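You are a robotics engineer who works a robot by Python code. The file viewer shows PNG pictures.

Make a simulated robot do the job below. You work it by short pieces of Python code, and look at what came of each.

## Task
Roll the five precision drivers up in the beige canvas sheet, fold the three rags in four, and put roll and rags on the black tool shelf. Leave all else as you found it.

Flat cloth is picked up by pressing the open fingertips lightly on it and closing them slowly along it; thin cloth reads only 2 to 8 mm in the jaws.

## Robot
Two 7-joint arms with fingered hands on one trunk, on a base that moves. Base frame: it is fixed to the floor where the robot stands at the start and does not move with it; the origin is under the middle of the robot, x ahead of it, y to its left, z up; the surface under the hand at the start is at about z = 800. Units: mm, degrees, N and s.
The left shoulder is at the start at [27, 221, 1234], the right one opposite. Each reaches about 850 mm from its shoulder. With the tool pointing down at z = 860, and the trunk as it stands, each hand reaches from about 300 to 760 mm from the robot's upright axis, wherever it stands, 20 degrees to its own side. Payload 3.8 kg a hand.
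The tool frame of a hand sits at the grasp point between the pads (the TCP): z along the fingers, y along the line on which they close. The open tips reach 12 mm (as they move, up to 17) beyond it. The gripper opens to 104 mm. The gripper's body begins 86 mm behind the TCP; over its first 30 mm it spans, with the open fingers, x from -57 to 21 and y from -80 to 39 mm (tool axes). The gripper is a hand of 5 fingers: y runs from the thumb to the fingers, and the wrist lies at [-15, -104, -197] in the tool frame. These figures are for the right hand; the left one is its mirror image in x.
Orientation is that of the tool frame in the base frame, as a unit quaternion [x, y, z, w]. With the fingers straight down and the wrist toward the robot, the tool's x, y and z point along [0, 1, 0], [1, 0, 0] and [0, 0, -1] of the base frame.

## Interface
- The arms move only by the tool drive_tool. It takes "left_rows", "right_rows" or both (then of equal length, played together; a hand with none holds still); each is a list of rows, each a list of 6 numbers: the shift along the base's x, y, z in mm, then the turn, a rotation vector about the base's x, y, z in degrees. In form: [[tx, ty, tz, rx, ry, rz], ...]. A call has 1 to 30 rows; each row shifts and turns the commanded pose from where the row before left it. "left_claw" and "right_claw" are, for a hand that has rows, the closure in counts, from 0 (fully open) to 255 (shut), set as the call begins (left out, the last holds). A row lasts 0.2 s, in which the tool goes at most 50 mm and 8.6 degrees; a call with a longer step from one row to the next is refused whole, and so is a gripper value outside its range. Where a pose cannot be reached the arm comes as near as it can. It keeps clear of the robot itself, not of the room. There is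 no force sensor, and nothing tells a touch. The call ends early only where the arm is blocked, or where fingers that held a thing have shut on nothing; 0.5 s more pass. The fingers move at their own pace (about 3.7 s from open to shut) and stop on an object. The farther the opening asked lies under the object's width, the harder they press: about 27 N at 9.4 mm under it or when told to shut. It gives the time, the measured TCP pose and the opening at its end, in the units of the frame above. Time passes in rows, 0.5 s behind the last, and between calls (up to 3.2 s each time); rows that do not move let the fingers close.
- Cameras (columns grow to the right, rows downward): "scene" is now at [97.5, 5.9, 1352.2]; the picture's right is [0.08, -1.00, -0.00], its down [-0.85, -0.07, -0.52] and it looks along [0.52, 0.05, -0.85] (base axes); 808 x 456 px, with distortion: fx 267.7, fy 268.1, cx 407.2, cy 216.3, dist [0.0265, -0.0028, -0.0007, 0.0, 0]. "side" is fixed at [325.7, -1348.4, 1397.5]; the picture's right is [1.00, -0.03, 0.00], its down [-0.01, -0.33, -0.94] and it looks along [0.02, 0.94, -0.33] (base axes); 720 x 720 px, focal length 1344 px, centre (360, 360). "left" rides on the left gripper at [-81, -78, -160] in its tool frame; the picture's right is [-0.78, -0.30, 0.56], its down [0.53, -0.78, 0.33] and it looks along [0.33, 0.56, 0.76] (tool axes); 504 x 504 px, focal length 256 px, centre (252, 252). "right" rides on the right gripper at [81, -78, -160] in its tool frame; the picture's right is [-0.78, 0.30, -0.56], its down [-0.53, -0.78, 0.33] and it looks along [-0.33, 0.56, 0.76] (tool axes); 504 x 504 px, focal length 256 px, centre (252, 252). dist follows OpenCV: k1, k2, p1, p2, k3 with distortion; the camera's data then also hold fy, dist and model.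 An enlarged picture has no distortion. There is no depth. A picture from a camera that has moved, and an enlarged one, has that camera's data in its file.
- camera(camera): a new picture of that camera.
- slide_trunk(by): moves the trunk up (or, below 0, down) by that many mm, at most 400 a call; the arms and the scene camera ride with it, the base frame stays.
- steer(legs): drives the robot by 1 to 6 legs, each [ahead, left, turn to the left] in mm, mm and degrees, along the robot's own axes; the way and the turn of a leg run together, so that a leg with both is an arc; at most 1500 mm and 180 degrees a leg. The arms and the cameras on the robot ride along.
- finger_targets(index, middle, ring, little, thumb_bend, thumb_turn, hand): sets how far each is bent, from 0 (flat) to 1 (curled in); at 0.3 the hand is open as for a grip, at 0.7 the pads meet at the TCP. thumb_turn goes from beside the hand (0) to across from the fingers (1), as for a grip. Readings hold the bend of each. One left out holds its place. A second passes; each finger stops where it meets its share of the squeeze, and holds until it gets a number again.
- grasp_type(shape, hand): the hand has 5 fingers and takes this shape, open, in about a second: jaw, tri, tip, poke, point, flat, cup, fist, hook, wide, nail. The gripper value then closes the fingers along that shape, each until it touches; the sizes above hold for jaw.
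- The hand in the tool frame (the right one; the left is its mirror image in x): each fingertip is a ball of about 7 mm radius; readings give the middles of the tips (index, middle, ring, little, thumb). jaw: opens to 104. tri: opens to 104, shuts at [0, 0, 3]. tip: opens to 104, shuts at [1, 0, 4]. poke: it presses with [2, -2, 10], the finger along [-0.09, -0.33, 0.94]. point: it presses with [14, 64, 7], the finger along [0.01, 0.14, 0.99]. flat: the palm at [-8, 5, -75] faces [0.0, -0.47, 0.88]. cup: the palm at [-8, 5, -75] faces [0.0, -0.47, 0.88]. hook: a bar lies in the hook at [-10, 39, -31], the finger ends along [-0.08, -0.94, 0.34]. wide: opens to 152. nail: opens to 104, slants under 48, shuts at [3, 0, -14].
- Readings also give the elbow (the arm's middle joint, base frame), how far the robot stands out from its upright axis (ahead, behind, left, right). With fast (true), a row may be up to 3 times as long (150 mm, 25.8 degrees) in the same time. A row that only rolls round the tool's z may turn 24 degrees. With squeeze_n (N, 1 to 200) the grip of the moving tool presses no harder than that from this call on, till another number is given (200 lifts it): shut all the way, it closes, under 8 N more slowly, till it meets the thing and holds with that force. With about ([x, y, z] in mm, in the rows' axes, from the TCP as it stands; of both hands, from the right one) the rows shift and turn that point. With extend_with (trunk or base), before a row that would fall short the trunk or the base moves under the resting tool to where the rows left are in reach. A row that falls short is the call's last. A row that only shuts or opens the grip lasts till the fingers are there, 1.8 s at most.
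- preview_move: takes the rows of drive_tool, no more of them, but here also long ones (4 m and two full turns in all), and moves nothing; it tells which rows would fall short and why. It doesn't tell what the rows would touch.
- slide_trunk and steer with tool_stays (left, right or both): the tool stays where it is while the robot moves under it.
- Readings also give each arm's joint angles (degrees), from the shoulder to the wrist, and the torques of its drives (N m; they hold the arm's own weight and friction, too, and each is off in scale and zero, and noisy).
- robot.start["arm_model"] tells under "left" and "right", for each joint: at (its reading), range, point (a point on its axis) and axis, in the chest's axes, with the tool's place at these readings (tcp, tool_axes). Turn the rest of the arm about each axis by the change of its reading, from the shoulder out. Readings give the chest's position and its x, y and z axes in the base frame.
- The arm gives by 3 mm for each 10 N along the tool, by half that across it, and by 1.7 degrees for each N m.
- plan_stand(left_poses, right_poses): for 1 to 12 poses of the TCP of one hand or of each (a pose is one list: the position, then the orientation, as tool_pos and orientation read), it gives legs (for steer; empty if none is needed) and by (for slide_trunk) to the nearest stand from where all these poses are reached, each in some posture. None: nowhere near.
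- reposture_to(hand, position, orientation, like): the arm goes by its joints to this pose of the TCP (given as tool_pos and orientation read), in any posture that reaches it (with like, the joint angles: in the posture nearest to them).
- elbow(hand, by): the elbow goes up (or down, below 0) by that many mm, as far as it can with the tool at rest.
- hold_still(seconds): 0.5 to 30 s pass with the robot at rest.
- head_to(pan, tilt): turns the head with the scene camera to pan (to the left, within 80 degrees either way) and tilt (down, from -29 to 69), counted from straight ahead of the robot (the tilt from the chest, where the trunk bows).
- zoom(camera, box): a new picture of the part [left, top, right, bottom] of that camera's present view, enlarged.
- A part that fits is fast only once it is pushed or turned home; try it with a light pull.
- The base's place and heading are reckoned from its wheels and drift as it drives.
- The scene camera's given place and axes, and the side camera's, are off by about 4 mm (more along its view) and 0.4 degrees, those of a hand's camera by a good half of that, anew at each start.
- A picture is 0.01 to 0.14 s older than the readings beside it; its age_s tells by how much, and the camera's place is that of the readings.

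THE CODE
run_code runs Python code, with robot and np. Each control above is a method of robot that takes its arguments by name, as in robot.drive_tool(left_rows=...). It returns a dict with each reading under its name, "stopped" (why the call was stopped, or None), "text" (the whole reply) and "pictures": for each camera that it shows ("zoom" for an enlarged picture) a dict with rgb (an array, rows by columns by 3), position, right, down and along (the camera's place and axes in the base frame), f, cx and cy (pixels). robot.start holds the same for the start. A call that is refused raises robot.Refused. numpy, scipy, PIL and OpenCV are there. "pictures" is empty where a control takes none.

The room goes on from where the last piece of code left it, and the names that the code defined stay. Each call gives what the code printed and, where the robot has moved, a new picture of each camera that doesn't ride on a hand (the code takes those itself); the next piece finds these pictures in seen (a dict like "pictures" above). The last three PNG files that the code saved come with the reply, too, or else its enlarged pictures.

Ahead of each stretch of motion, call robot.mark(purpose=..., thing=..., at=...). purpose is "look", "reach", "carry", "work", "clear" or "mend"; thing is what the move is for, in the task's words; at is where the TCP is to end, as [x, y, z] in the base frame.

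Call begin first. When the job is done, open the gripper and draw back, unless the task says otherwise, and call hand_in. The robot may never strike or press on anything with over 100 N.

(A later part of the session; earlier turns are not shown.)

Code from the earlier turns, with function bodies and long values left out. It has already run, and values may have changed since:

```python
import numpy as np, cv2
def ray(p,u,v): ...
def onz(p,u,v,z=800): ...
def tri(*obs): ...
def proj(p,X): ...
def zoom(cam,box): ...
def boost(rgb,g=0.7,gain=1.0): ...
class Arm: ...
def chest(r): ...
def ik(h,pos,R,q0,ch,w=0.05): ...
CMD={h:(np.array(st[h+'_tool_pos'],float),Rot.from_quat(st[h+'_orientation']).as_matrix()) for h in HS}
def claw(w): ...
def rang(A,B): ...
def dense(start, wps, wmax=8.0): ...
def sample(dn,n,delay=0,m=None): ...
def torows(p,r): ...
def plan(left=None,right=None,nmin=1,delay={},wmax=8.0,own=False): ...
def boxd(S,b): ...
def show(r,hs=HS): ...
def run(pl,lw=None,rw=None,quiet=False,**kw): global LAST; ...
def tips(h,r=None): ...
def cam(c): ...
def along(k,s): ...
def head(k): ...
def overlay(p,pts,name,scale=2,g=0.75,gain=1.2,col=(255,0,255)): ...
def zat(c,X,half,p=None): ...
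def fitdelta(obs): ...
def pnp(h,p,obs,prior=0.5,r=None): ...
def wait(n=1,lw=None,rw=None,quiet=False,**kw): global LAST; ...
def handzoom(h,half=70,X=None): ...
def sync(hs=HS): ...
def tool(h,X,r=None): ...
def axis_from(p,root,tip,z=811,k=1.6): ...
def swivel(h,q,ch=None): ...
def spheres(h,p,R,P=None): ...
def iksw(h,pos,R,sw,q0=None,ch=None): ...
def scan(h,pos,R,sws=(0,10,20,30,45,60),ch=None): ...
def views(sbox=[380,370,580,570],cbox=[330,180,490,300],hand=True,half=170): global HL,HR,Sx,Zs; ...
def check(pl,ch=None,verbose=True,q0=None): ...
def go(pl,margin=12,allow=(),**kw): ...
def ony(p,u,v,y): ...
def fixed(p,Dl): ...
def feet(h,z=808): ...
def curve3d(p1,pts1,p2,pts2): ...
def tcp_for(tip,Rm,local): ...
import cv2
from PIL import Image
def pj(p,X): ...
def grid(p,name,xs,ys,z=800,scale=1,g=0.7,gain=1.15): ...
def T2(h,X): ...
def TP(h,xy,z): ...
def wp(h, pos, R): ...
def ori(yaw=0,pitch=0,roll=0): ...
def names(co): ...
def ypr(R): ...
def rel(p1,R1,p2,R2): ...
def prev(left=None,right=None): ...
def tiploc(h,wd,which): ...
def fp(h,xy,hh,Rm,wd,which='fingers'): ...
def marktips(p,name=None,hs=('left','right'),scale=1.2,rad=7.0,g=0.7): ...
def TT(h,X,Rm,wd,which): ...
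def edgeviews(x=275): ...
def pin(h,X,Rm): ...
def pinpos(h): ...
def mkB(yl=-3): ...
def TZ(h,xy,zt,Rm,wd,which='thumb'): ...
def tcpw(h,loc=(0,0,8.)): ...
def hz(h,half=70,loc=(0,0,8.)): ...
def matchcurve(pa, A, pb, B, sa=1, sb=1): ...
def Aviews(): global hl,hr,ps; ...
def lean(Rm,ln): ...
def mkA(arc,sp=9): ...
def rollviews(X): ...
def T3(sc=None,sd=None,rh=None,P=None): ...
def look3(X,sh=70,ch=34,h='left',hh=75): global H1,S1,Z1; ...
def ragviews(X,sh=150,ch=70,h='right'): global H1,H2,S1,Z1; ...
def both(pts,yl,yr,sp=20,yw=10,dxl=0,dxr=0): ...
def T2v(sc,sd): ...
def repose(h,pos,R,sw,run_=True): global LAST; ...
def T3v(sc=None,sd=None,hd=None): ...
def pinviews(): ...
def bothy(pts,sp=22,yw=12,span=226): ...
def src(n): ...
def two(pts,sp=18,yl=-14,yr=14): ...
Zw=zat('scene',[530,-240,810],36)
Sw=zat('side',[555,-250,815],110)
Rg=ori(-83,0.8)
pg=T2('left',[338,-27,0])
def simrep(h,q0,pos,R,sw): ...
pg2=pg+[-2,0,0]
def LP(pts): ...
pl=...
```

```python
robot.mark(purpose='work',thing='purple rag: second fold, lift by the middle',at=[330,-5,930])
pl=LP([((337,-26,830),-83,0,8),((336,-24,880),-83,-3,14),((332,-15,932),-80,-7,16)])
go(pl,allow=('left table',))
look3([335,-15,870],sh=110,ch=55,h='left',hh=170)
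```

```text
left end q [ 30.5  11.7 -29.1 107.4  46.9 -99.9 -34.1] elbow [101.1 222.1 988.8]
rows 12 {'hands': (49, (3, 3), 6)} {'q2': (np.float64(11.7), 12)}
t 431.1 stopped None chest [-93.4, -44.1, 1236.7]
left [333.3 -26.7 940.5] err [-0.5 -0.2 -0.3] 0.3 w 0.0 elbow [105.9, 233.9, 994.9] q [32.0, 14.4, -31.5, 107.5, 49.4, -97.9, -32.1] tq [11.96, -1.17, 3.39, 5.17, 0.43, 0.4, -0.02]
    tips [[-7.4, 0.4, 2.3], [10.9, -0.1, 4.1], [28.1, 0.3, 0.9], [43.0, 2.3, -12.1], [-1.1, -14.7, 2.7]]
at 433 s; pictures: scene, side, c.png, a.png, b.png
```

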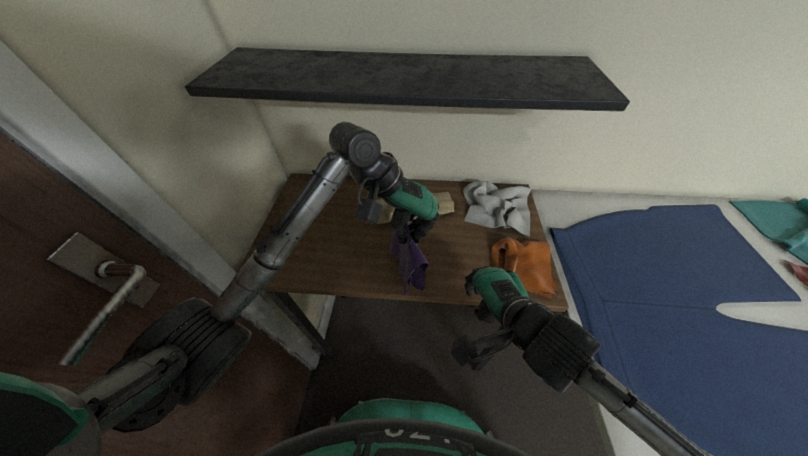

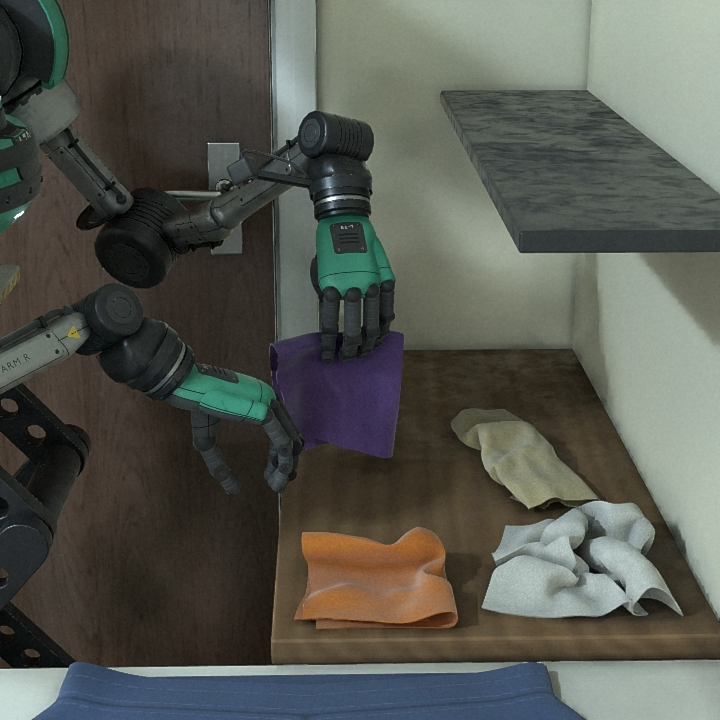

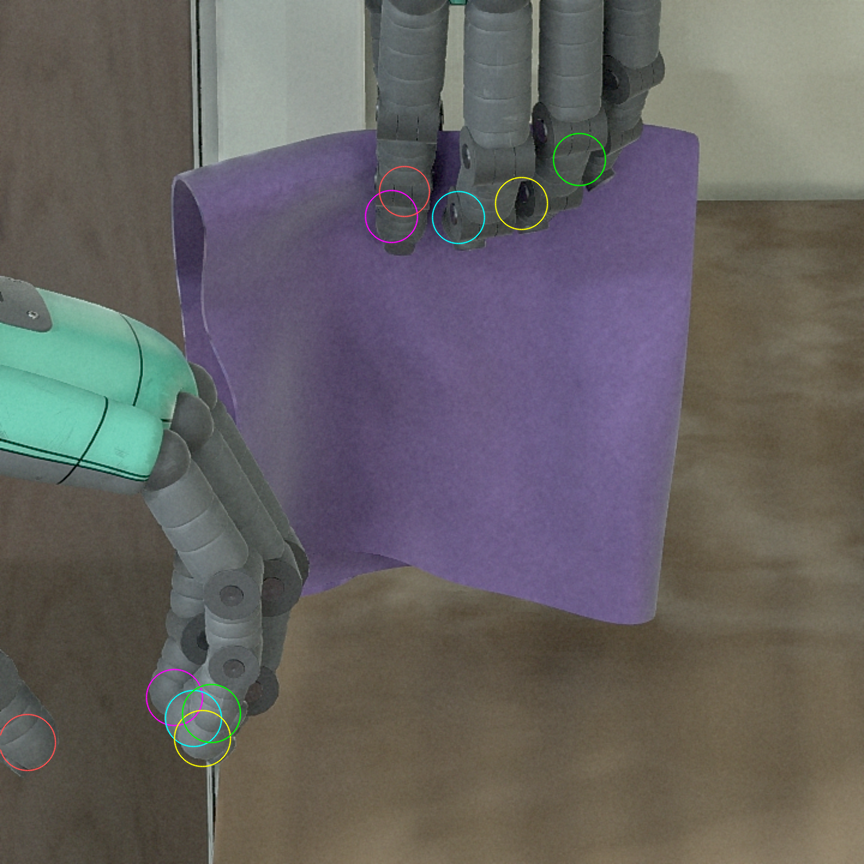

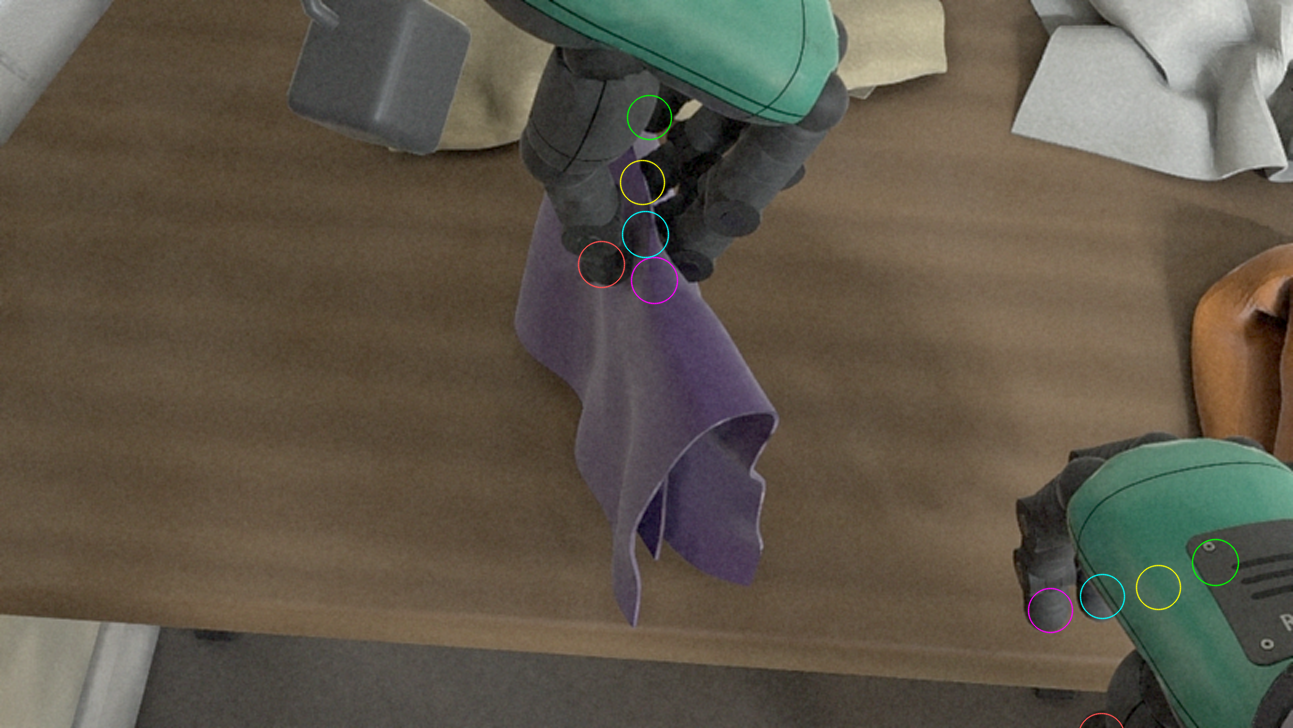

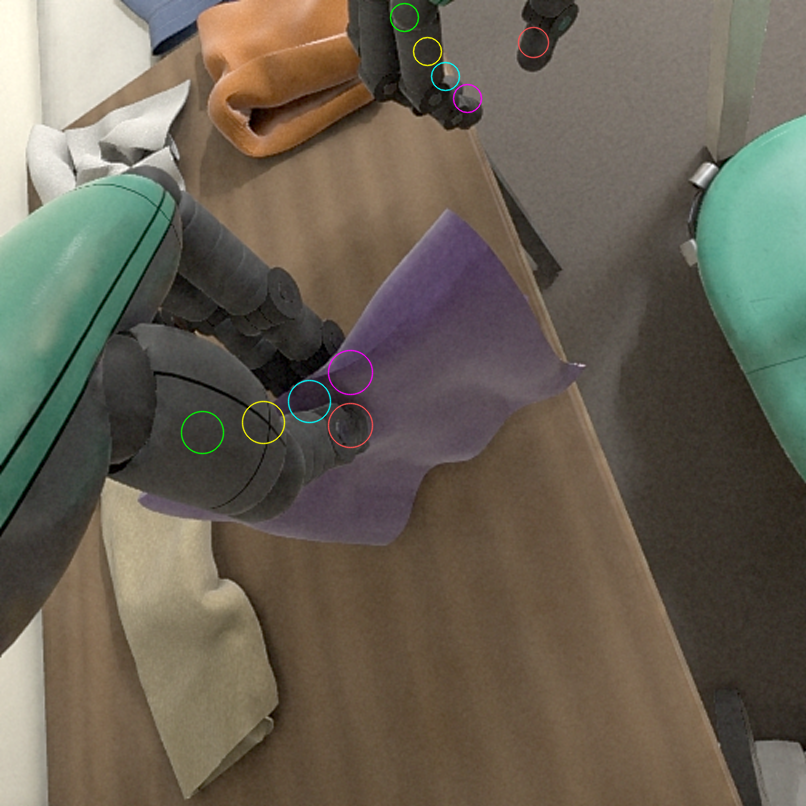

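```python
robot.mark(purpose='work',thing='purple rag: second fold, lay down',at=[222,195,882])
Y=195
pl=LP([((295,70,936),-42,-11,24),((250,160,925),-8,-16,24),((226,Y,905),2,-18,20),((222,Y,882),2,-19,14)])
r=check(pl)
```

```text
left end q [ -10.8   24.4   -1.   139.    19.9 -103.4   21.2] elbow [-89.8 297.2 969.4]
rows 15 {'left lever': (9, 16, 6), 'left leftwall': (30, 16, 12)} {'q2': (np.float64(14.4), 0)}
at 433 s; pictures: none, as the robot has not moved
```

```python
LAST=robot.elbow(hand='left',by=-14);print(LAST['left_elbow'],LAST['left_joint angles'],LAST['left_tool_pos'])
pl=LP([((285,35,936),-48,-10,24),((242,120,925),-14,-15,24),((226,Y,905),2,-18,20),((222,Y,882),2,-19,14)])
r=check(pl)
```

```text
[96.9, 212.0, 985.0] [29.2, 9.5, -27.2, 107.4, 44.7, -101.5, -35.7] [333.8, -26.9, 940.9]
left end q [ -10.8   16.     1.1  139.    14.  -105.6   13.5] elbow [-93.5 257.6 955.5]
rows 16 {'left limit': (4, 13)} {'q2': (np.float64(9.6), 0)}
at 434 s; pictures: scene, side
```

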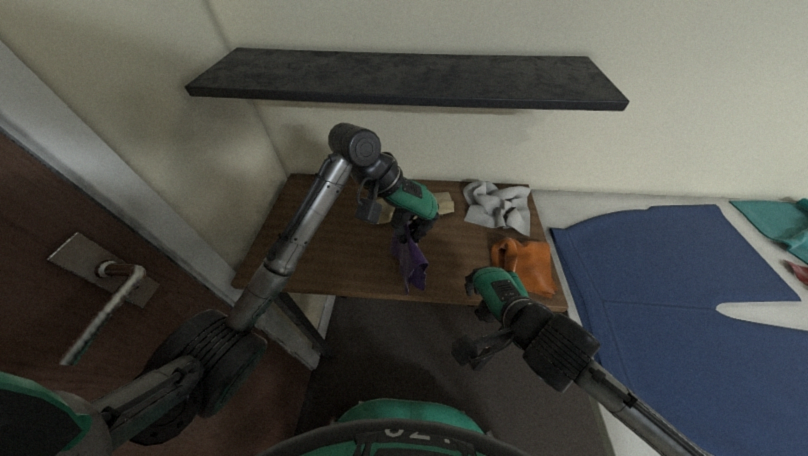

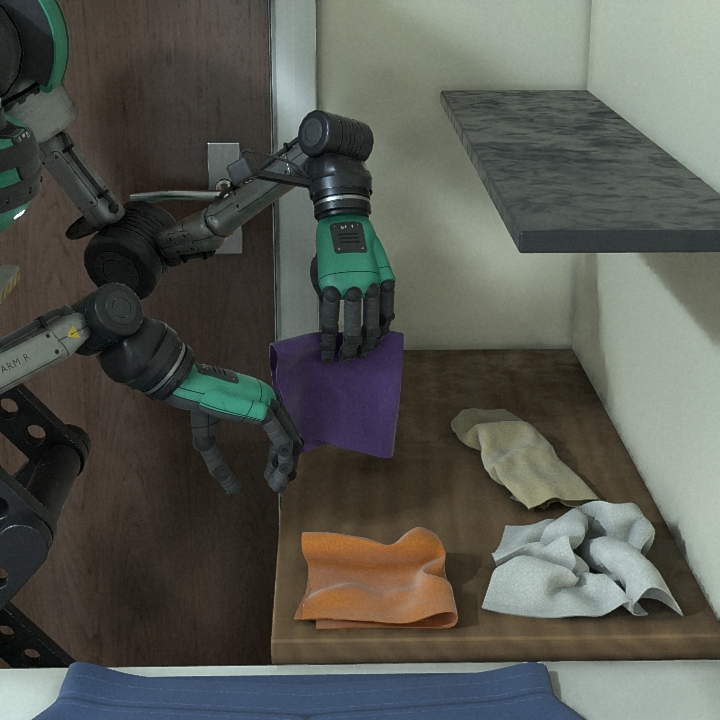

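```python
pl=LP([((290,35,936),-48,-10,24),((252,120,922),-14,-15,24),((234,Y,902),2,-18,20),((228,Y,882),2,-19,14)])
go(pl)
look3([240,Y,830],sh=110,ch=55,h='left',hh=170)
```

```text
left end q [  -9.5   16.     0.8  137.9   14.1 -105.8   13.5] elbow [-87.  257.7 954.6]
rows 15 {} {'q2': (np.float64(9.6), 0)}
t 437.7 stopped None chest [-93.3, -43.9, 1236.4]
left [231.5 185.1 890.1] err [-0.2  0.  -0.4] 0.3 w 0.0 elbow [-84.0, 286.1, 963.1] q [-9.3, 22.0, -1.0, 137.9, 18.0, -104.7, 19.1] tq [4.44, 3.86, 1.9, 5.6, -0.14, 0.38, -0.04]
    tips [[-7.4, 0.4, 2.3], [10.9, -0.1, 4.1], [28.1, 0.3, 0.9], [43.0, 2.3, -12.1], [-0.1, -14.9, 2.8]]
at 438 s; pictures: scene, side, c.png, a.png, b.png
```

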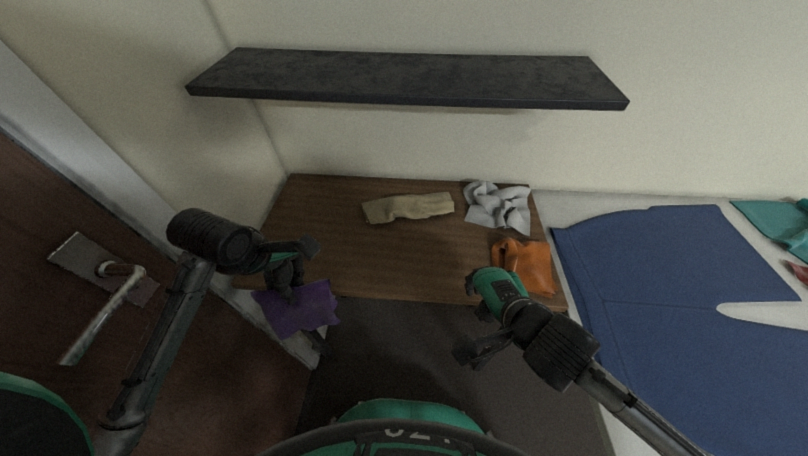

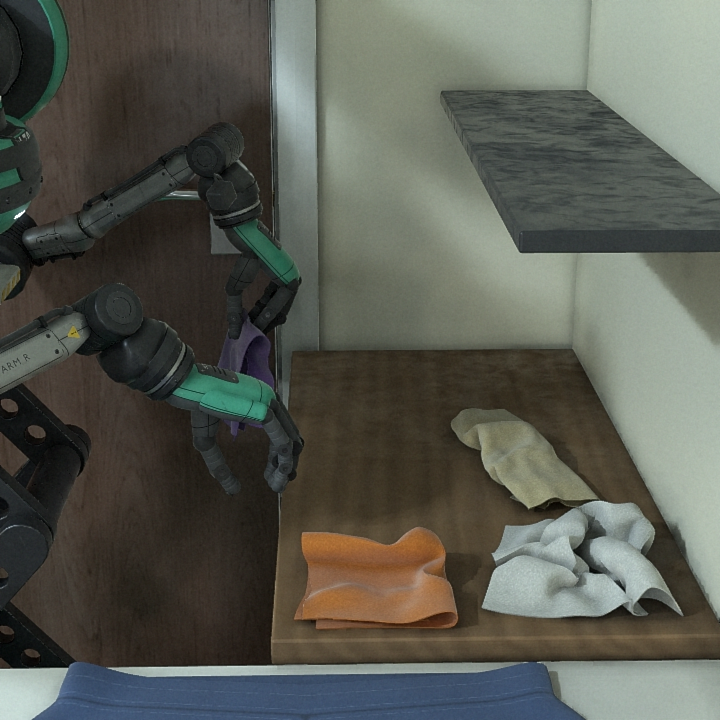

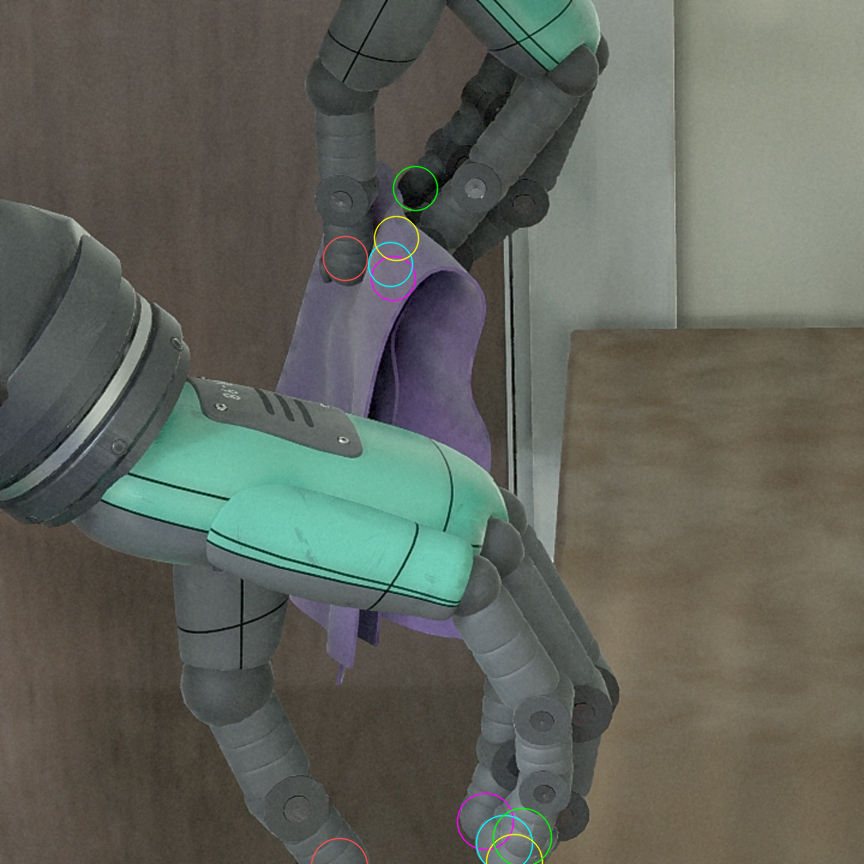

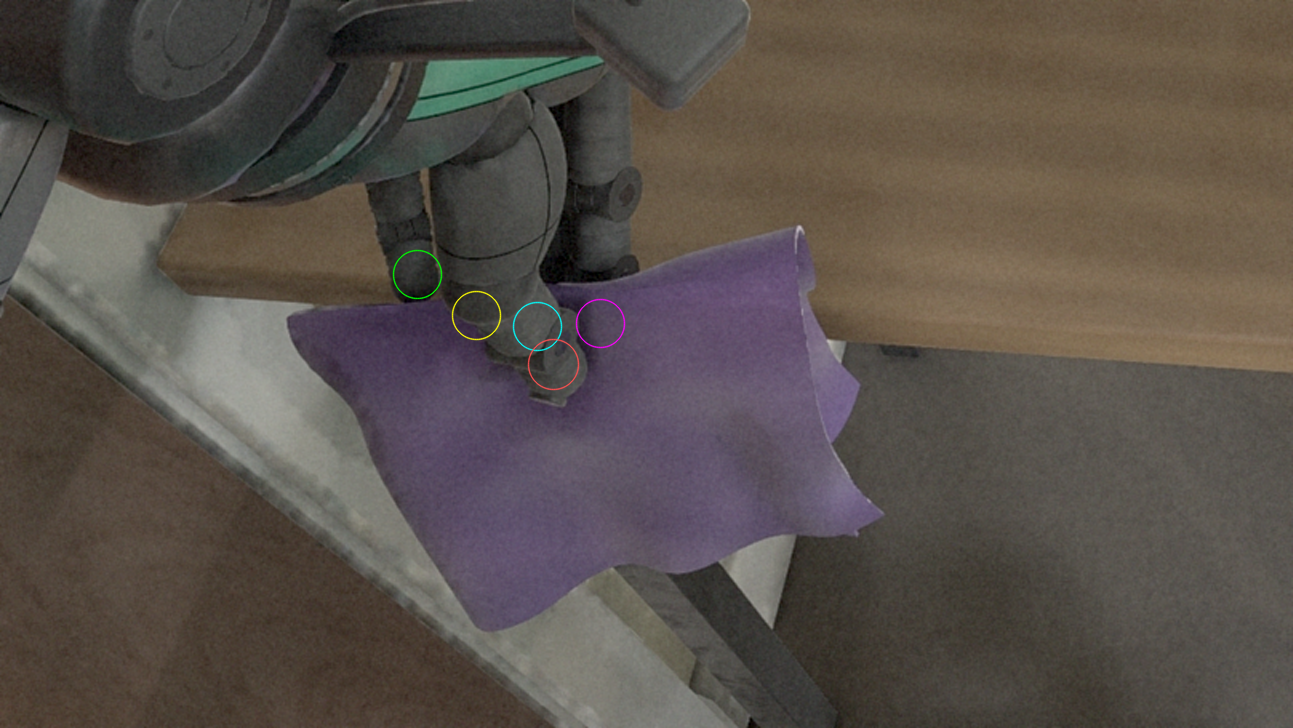

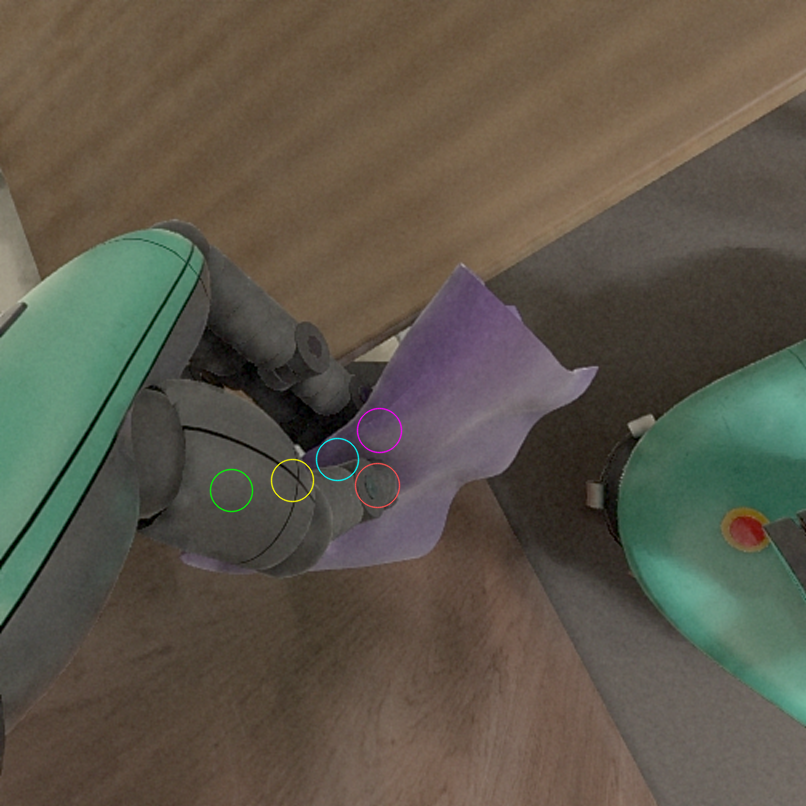

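```python
LAST=robot.elbow(hand='left',by=-12);print(LAST['left_elbow'],LAST['left_joint angles'])
Y=202
pl=LP([((244,Y-3,862),-2,-19,14),((300,Y,855),-4,-19,18),((335,Y,848),-4,-20,18)])
go(pl)
pl=LP([((362,Y,841),-4,-21,18),((402,Y,823),-4,-23,14)])
r=check(pl)
```

```text
[-86.0, 257.1, 954.1] [-9.4, 15.7, 0.7, 138.0, 13.7, -106.2, 13.5]
left end q [  9.5  16.1  -3.7 112.1  16.5 -99.3   6. ] elbow [  6.  256.  958.1]
rows 9 {'left lever': (43, 16, 9)} {'q2': (np.float64(15.7), 0)}
t 441.5 stopped None chest [-93.3, -44.0, 1236.4]
left [339.2 191.3 856.1] err [ 0.4 -0.5 -0.3] 0.1 w 0.0 elbow [6.1, 258.0, 958.1] q [9.5, 16.5, -4.0, 112.1, 16.8, -99.1, 6.3] tq [8.38, 2.68, 2.11, 6.82, -0.05, 0.43, -0.02]
    tips [[-7.4, 0.4, 2.3], [10.9, -0.1, 4.1], [28.1, 0.3, 0.9], [43.0, 2.3, -12.1], [-0.1, -14.9, 2.8]]
left end q [ 23.   14.2  -7.6  90.9  15.8 -94.5   3.9] elbow [ 70.  244.7 976.6]
rows 6 {'left lever': (31, 16, 4)} {'q2': (np.float64(14.2), 6)}
at 442 s; pictures: scene, side
```

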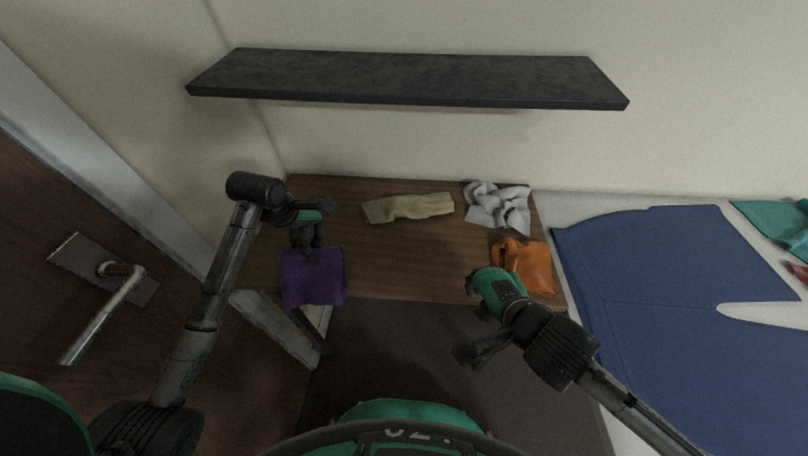

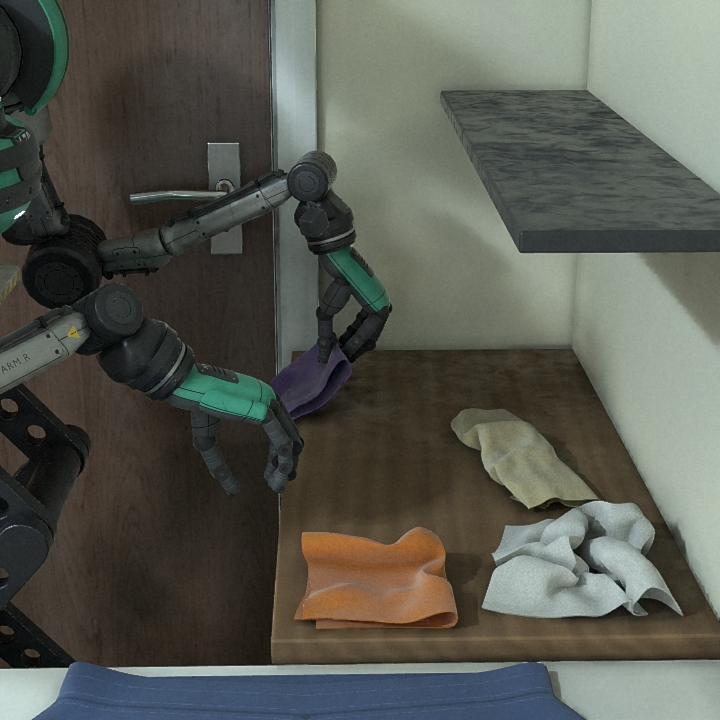

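```python
pl=LP([((360,Y,839),-4,-21,16),((392,Y,822),-4,-24,12)])
go(pl)
look3([350,Y,815],sh=80,ch=42,h='left',hh=170)
```

```text
left end q [ 21.8  14.4  -7.5  92.4  15.9 -95.8   4.2] elbow [ 64.4 245.8 974.3]
rows 6 {'left lever': (31, 16, 4)} {'q2': (np.float64(14.4), 6)}
t 443.6 stopped None chest [-93.4, -43.9, 1236.4]
left [395.8 191.5 829.8] err [-0.2 -0.3 -0.4] 0.2 w 0.0 elbow [63.9, 246.9, 974.1] q [21.7, 14.6, -7.5, 92.6, 16.3, -95.6, 4.1] tq [11.15, 2.9, 2.29, 6.84, 0.05, 0.23, -0.05]
    tips [[-7.4, 0.4, 2.3], [10.9, -0.1, 4.1], [28.1, 0.3, 0.9], [43.0, 2.3, -12.1], [-0.1, -14.9, 2.8]]
at 444 s; pictures: scene, side, c.png, a.png, b.png
```

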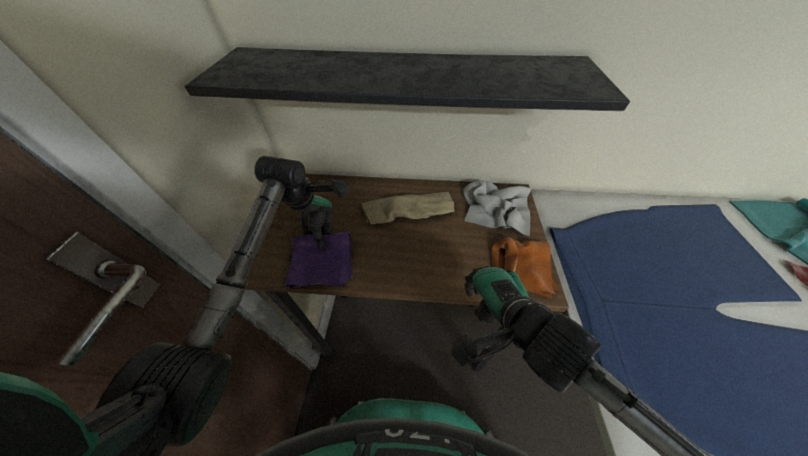

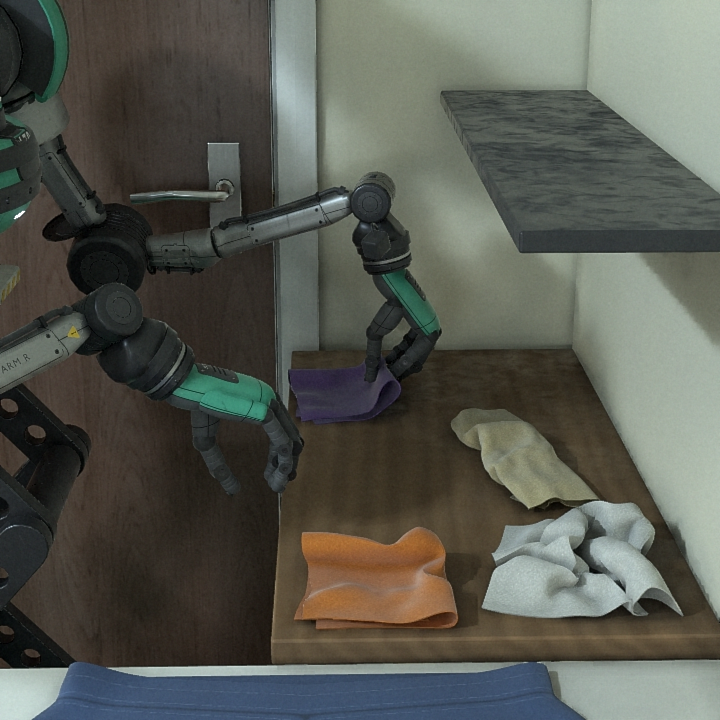

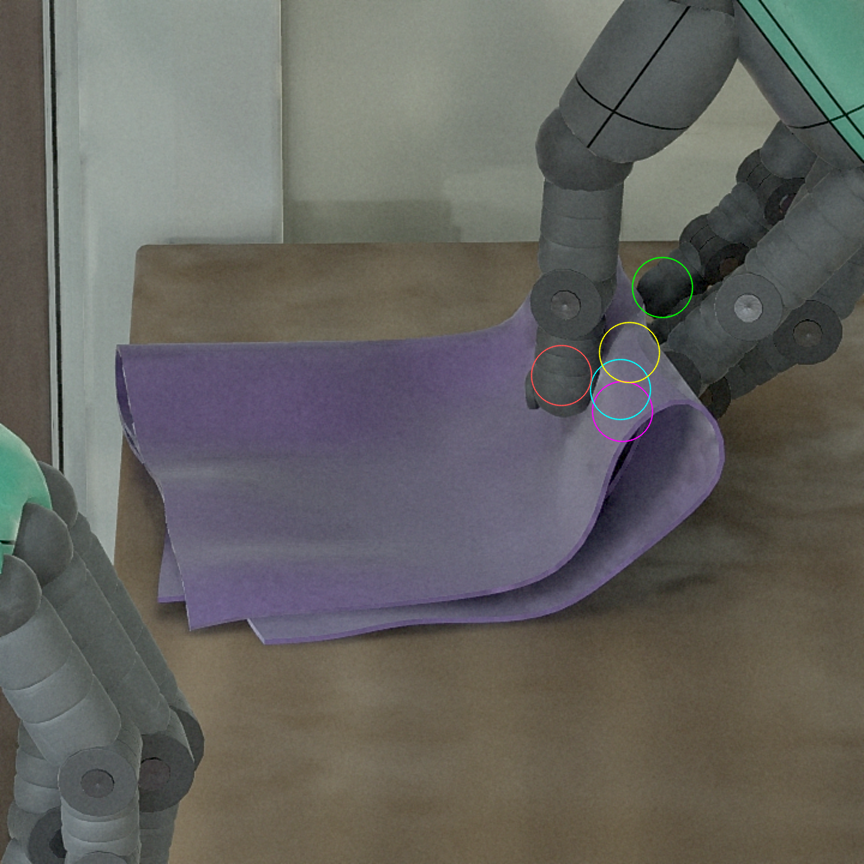

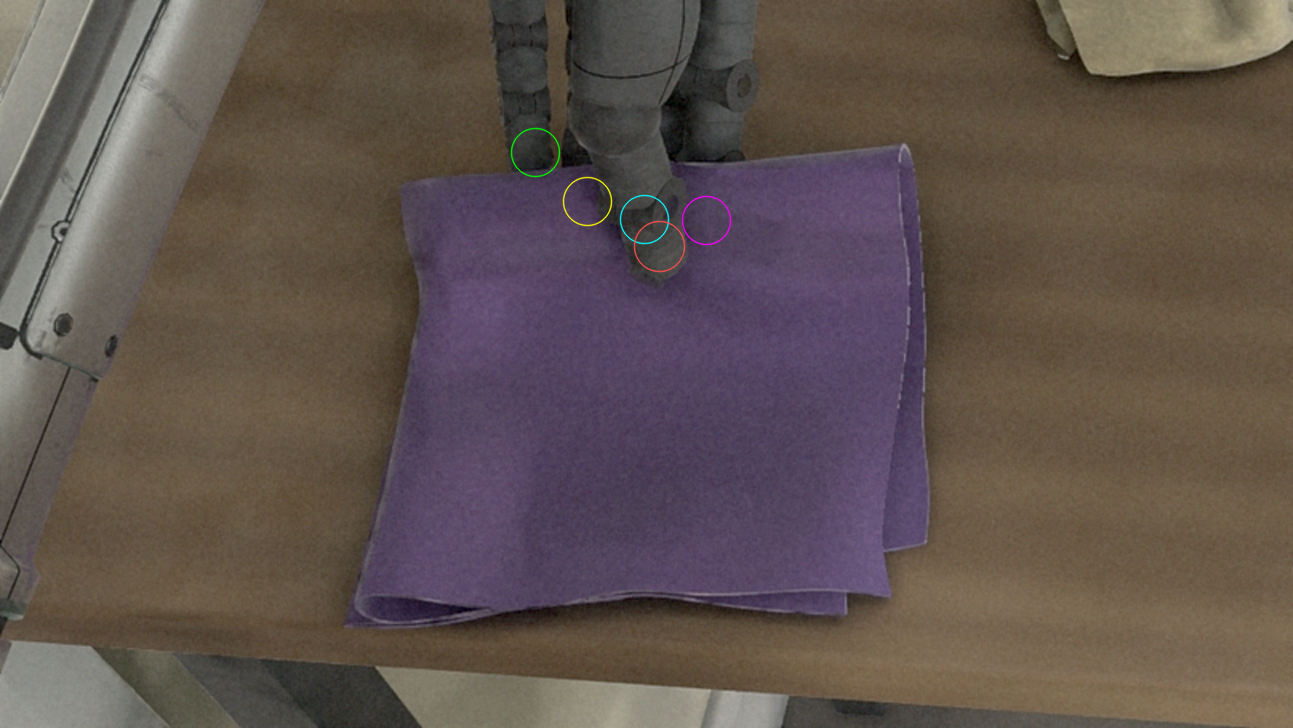

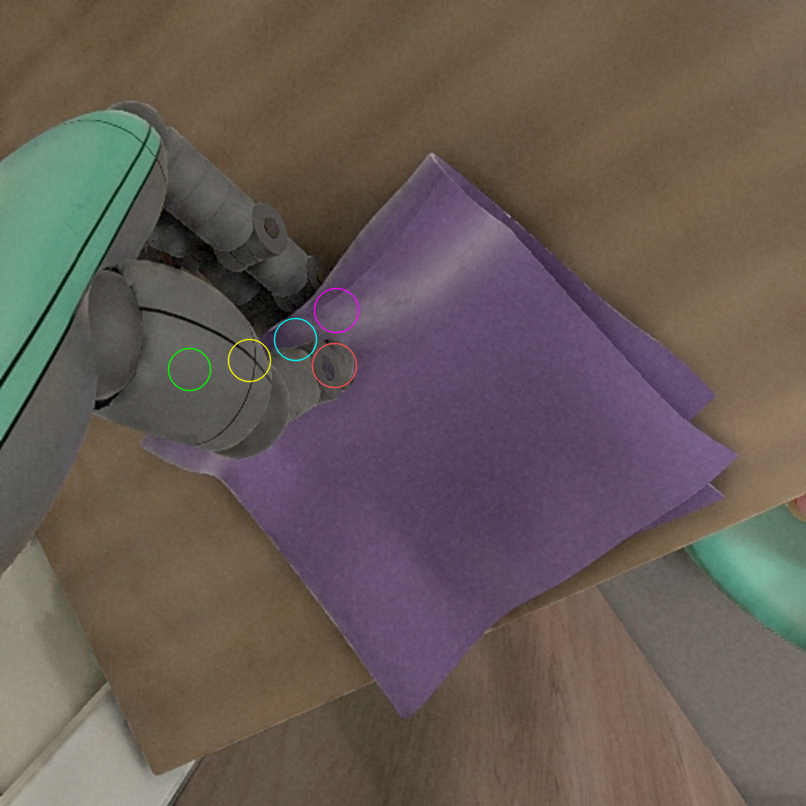

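```python
robot.mark(purpose='clear',thing='purple rag',at=[420,190,880])
p0,R0=CMD['left']
pl=plan(left=[(p0+[24,0,6],ori(-4,-14),5)],nmin=6)
go(pl,lw=38,allow=('left table',))
pl=plan(left=[(p0+[28,-2,40],ori(-6,-8),12),(p0+[15,-25,75],ori(-12,0),20)])
go(pl)
Zp=zat('scene',[350,Y,815],42);Sp=zat('side',[350,Y,815],80)
Image.fromarray(np.hstack([cv2.resize(marktips(Zp,hs=(),scale=1.4)[:,200:900],(700,638)),cv2.resize(marktips(Sp,hs=(),scale=1),(638,638))])).save('b.png')
Zo=zat('scene',[365,-275,815],36);marktips(Zo,'a.png',hs=(),scale=1.6)
So=zat('side',[365,-275,815],100);marktips(So,'c.png',hs=(),scale=1.2)
```

```text
left end q [ 19.   14.7  -6.5  96.   15.2 -86.7   4.1] elbow [ 51.3 248.1 969.3]
rows 6 {'left lever': (31, 16, 1)} {'q2': (np.float64(14.6), 1)}
t 445.3 stopped None chest [-93.3, -43.9, 1236.4]
left [419.6 191.6 836.1] err [-0.4 -0.2 -0.1] 0.4 w 38.2 elbow [51.0, 247.9, 969.0] q [18.9, 14.8, -6.3, 96.1, 15.5, -86.7, 3.8] tq [11.23, 3.23, 2.13, 7.01, 0.02, 0.42, 0.01]
    tips [[-6.5, 25.7, 4.1], [11.2, 26.5, 4.2], [28.2, 26.3, 0.1], [42.8, 28.6, -12.0], [0.9, -27.4, 2.8]]
left end q [ 12.3  16.2  -4.5 113.8  19.3 -83.3   0.2] elbow [ 19.4 256.4 961.1]
rows 7 {'left lever': (29, 16, 4)} {'q2': (np.float64(14.7), 0)}
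t 447.3 stopped None chest [-93.2, -43.8, 1236.8]
left [410.8 166.8 905. ] err [-0.2 -0.  -0.2] 0.1 w 38.2 elbow [19.1, 253.0, 959.8] q [12.1, 15.5, -4.0, 113.9, 19.0, -83.5, -0.5] tq [9.08, 3.08, 2.24, 6.33, 0.01, 0.64, -0.04]
    tips [[-6.5, 25.7, 4.1], [11.2, 26.5, 4.2], [28.2, 26.3, 0.1], [42.8, 28.6, -12.0], [0.9, -27.4, 2.8]]
at 447 s; pictures: scene, side, b.png, a.png, c.png
```

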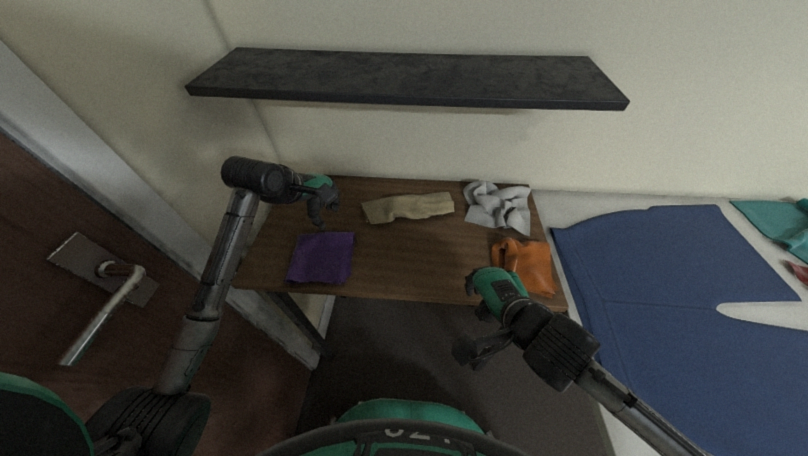

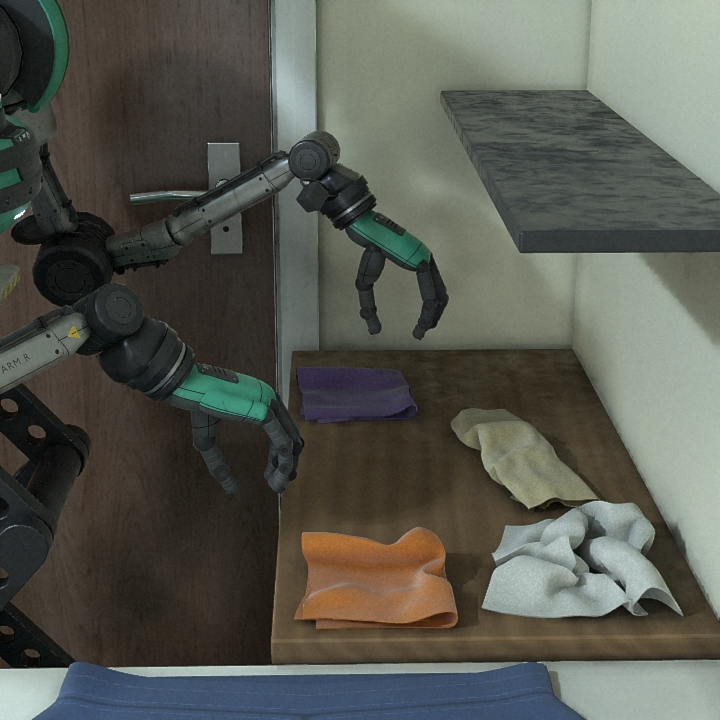

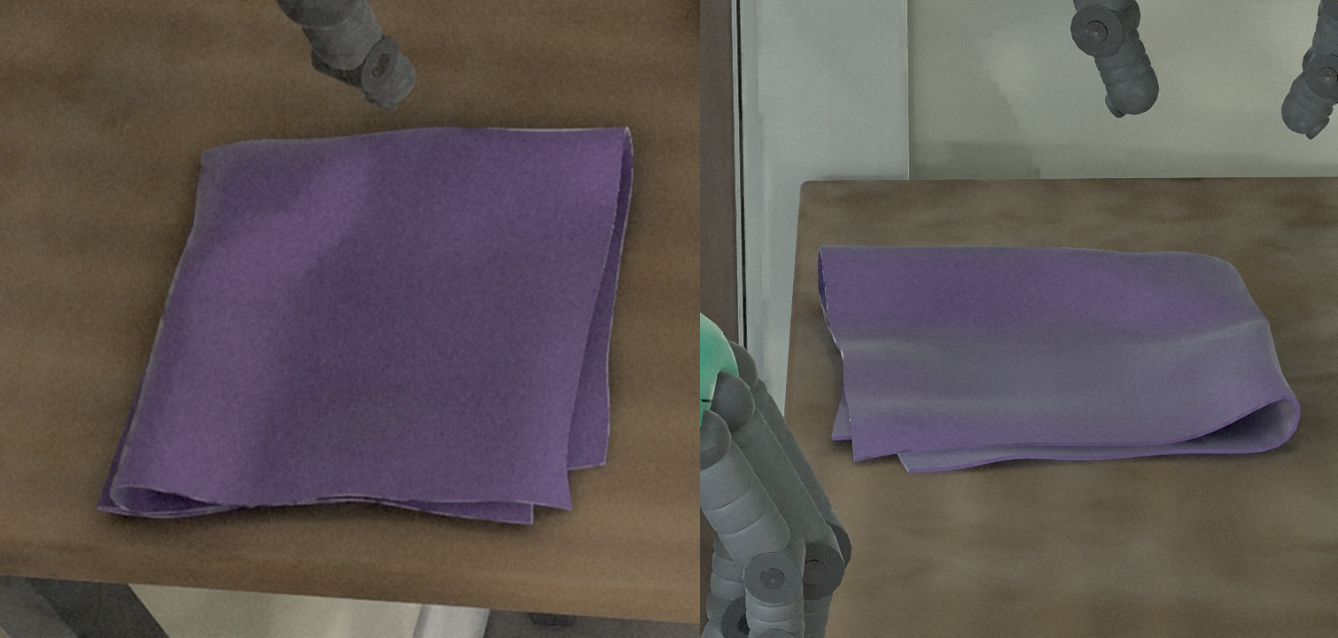

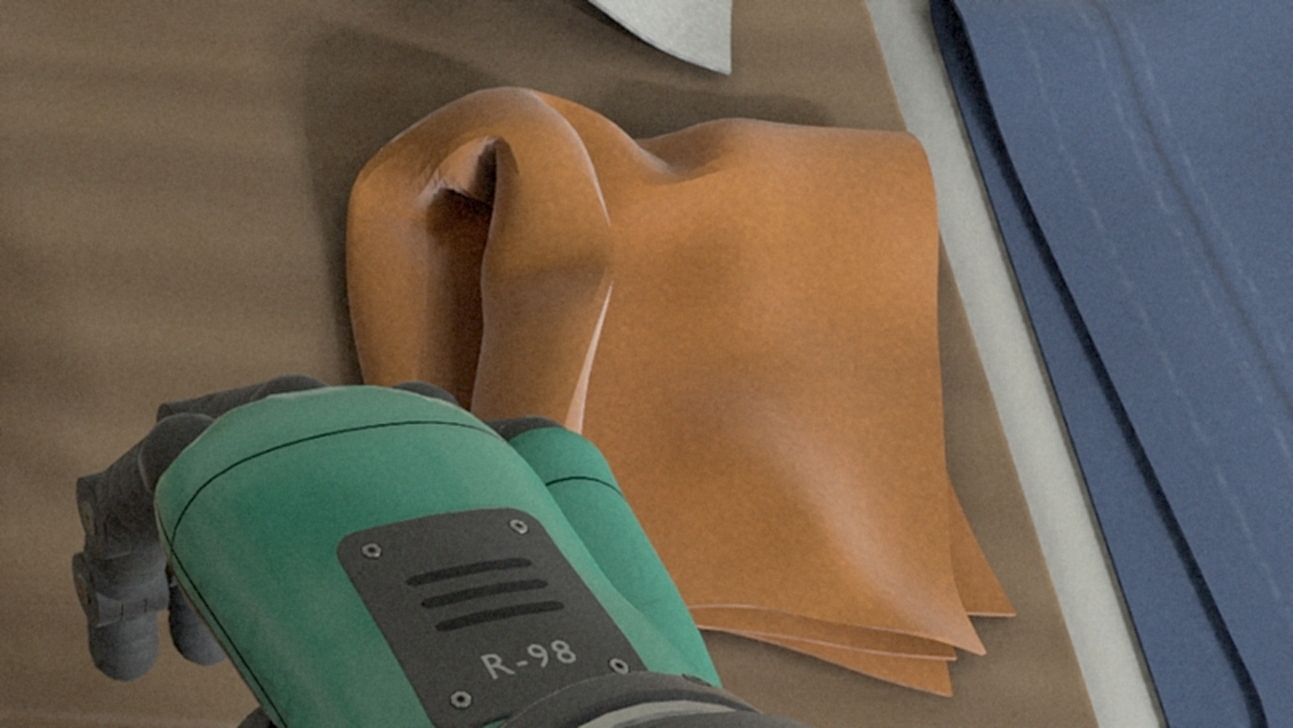

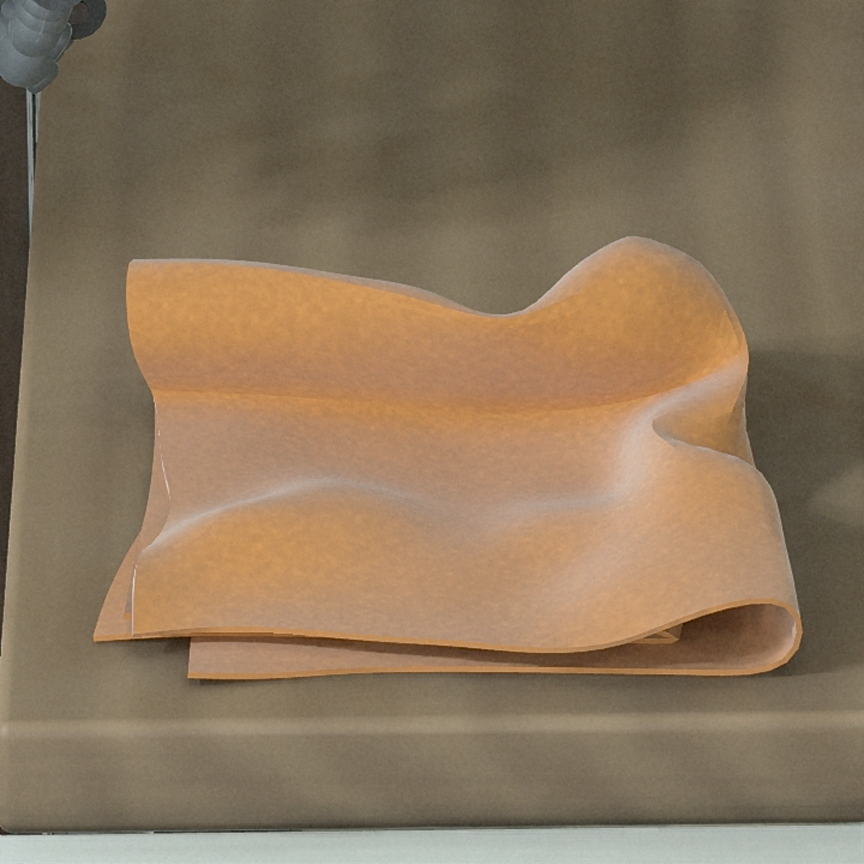

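```python
def O2(sc,sd): return tri((Zo,sc[0]/1.6,sc[1]/1.6),(So,sd[0]/1.2,sd[1]/1.2))
print('peak',O2((510,100),(630,240)),'dip',O2((555,275),(500,317)),'valley far',O2((660,170),(655,428)))
print('corner top',O2((984,653),(133,635)),'bot',O2((1015,614),(189,678)),'c3',O2((950,695),(94,641)),'far right',O2((925,145),(795,625)))
print('left edge',onz(Zo,348/1.6,210/1.6,812),'valley near',onz(So,160/1.2,395/1.2,812))
def W2(sc,sd): return tri((Zw,sc[0]/1.8,sc[1]/1.8),(Sw,sd[0]/1.4,sd[1]/1.4))
print('W NL',W2((369,507),(175,364)),'W NR',W2((1110,682),(63,740)),'ridge1',W2((450,325),(385,335)),'nearpleat',W2((838,566),(109,491)),'p2',W2((845,538),(122,570)),'right edge',W2((1112,420),(400,786)),'tip',W2((958,348),(500,622)))
print('FR',onz(Sw,988/1.4,777/1.4,800))
```

```text
peak (array([ 410.9, -243. ,  845.1]), [3.7, 3.7]) dip (array([ 379.4, -251.7,  828.9]), [0.9, 0.9]) valley far (array([ 412.3, -284.6,  821.8]), [2.0, 2.0])
corner top (array([ 303.9, -337.3,  804.6]), [0.3, 0.3]) bot (array([ 315.1, -348.3,  801.4]), [0.5, 0.5]) c3 (array([ 296. , -330.2,  799.3]), [0.4, 0.4]) far right (array([ 432.9, -354. ,  814.2]), [0.4, 0.4])
left edge [ 404.3 -212.   812. ] valley near [ 308.2 -251.7  812. ]
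W NL (array([ 501.9, -153.4,  798.8]), [0.1, 0.1]) W NR (array([ 459.5, -317.4,  801.9]), [0.4, 0.4]) ridge1 (array([ 544.7, -173.1,  816.2]), [1.7, 1.7]) nearpleat (array([ 474.5, -253.8,  820.8]), [0.4, 0.4]) p2 (array([ 482.1, -260.3,  811.3]), [6.5, 6.5]) right edge (array([ 527.1, -332.4,  805.2]), [7.9, 7.9]) tip (array([ 547.3, -295.7,  815. ]), [1.7, 1.7])
FR [ 632.8 -332.9  800. ]
at 447 s; pictures: none, as the robot has not moved
```

```python
Ro=ori(82,0.8)
def FZ(h,xy,zt,R,w): return TZ(h,xy,zt,R,w,'fingers')
a0=FZ('right',[366,-262],862,Ro,72);a1=FZ('right',[366,-248],840,Ro,72);a2=FZ('right',[366,-230],814,Ro,72)
print(a2)
pl=plan(right=[(np.array([290,-225,900.]),ori(40,5),30),(a0+[0,-6,18],Ro,26),(a0,Ro,16)])
r=check(pl)
q=r['_q']
sv=dict(CMD);CMD['right']=(a2,Ro)
pl2=plan(right=[(a2+[-6,322,0],Ro,26)]);check(pl2,q0=q)
CMD.update(sv)
```

```text
[ 359.9 -275.9  817.2]
right end q [ 26.6  54.7 -29.5  92.2  92.8 -73.9 -68.9] elbow [  40.7 -495.1 1079. ]
rows 11 {} {}
right end q [ 38.6  11.8 -54.2  82.3  56.1 -63.7 -36.5] elbow [ 128.  -301.7 1007.2]
rows 14 {} {}
at 447 s; pictures: none, as the robot has not moved
```

```python
robot.mark(purpose='reach',thing='orange rag: press the standing fold flat',at=[358,-273,812])
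pl=plan(right=[(np.array([290,-225,900.]),ori(40,5),30),(a0+[0,-6,18],Ro,26),(a0,Ro,16),(a1,Ro,10),(a2+[0,0,3],Ro,7),(a2,Ro,3)])
go(pl,rw=72,allow=('right table',))
look3([365,-265,815],sh=100,ch=40,h='right',hh=150)
```

```text
right end q [ 25.8  49.1 -33.5  89.1  87.9 -69.4 -69.6] elbow [  46.4 -475.3 1056.2]
rows 19 {} {}
t 451.4 stopped None chest [-93.5, -43.9, 1236.8]
right [ 360.3 -274.3  819.1] err [0.4 1.6 1.9] 0.3 w 73.0 elbow [50.1, -478.9, 1061.9] q [27.6, 50.3, -36.1, 89.3, 89.2, -68.3, -68.8] tq [11.01, 5.59, 6.96, 3.34, 0.45, 0.47, -0.01]
    tips [[6.0, 43.3, 4.1], [-10.6, 42.7, 4.3], [-26.8, 43.5, -0.3], [-42.9, 45.3, -13.5], [-0.3, -43.5, 2.7]]
at 451 s; pictures: scene, side, c.png, a.png, b.png
```

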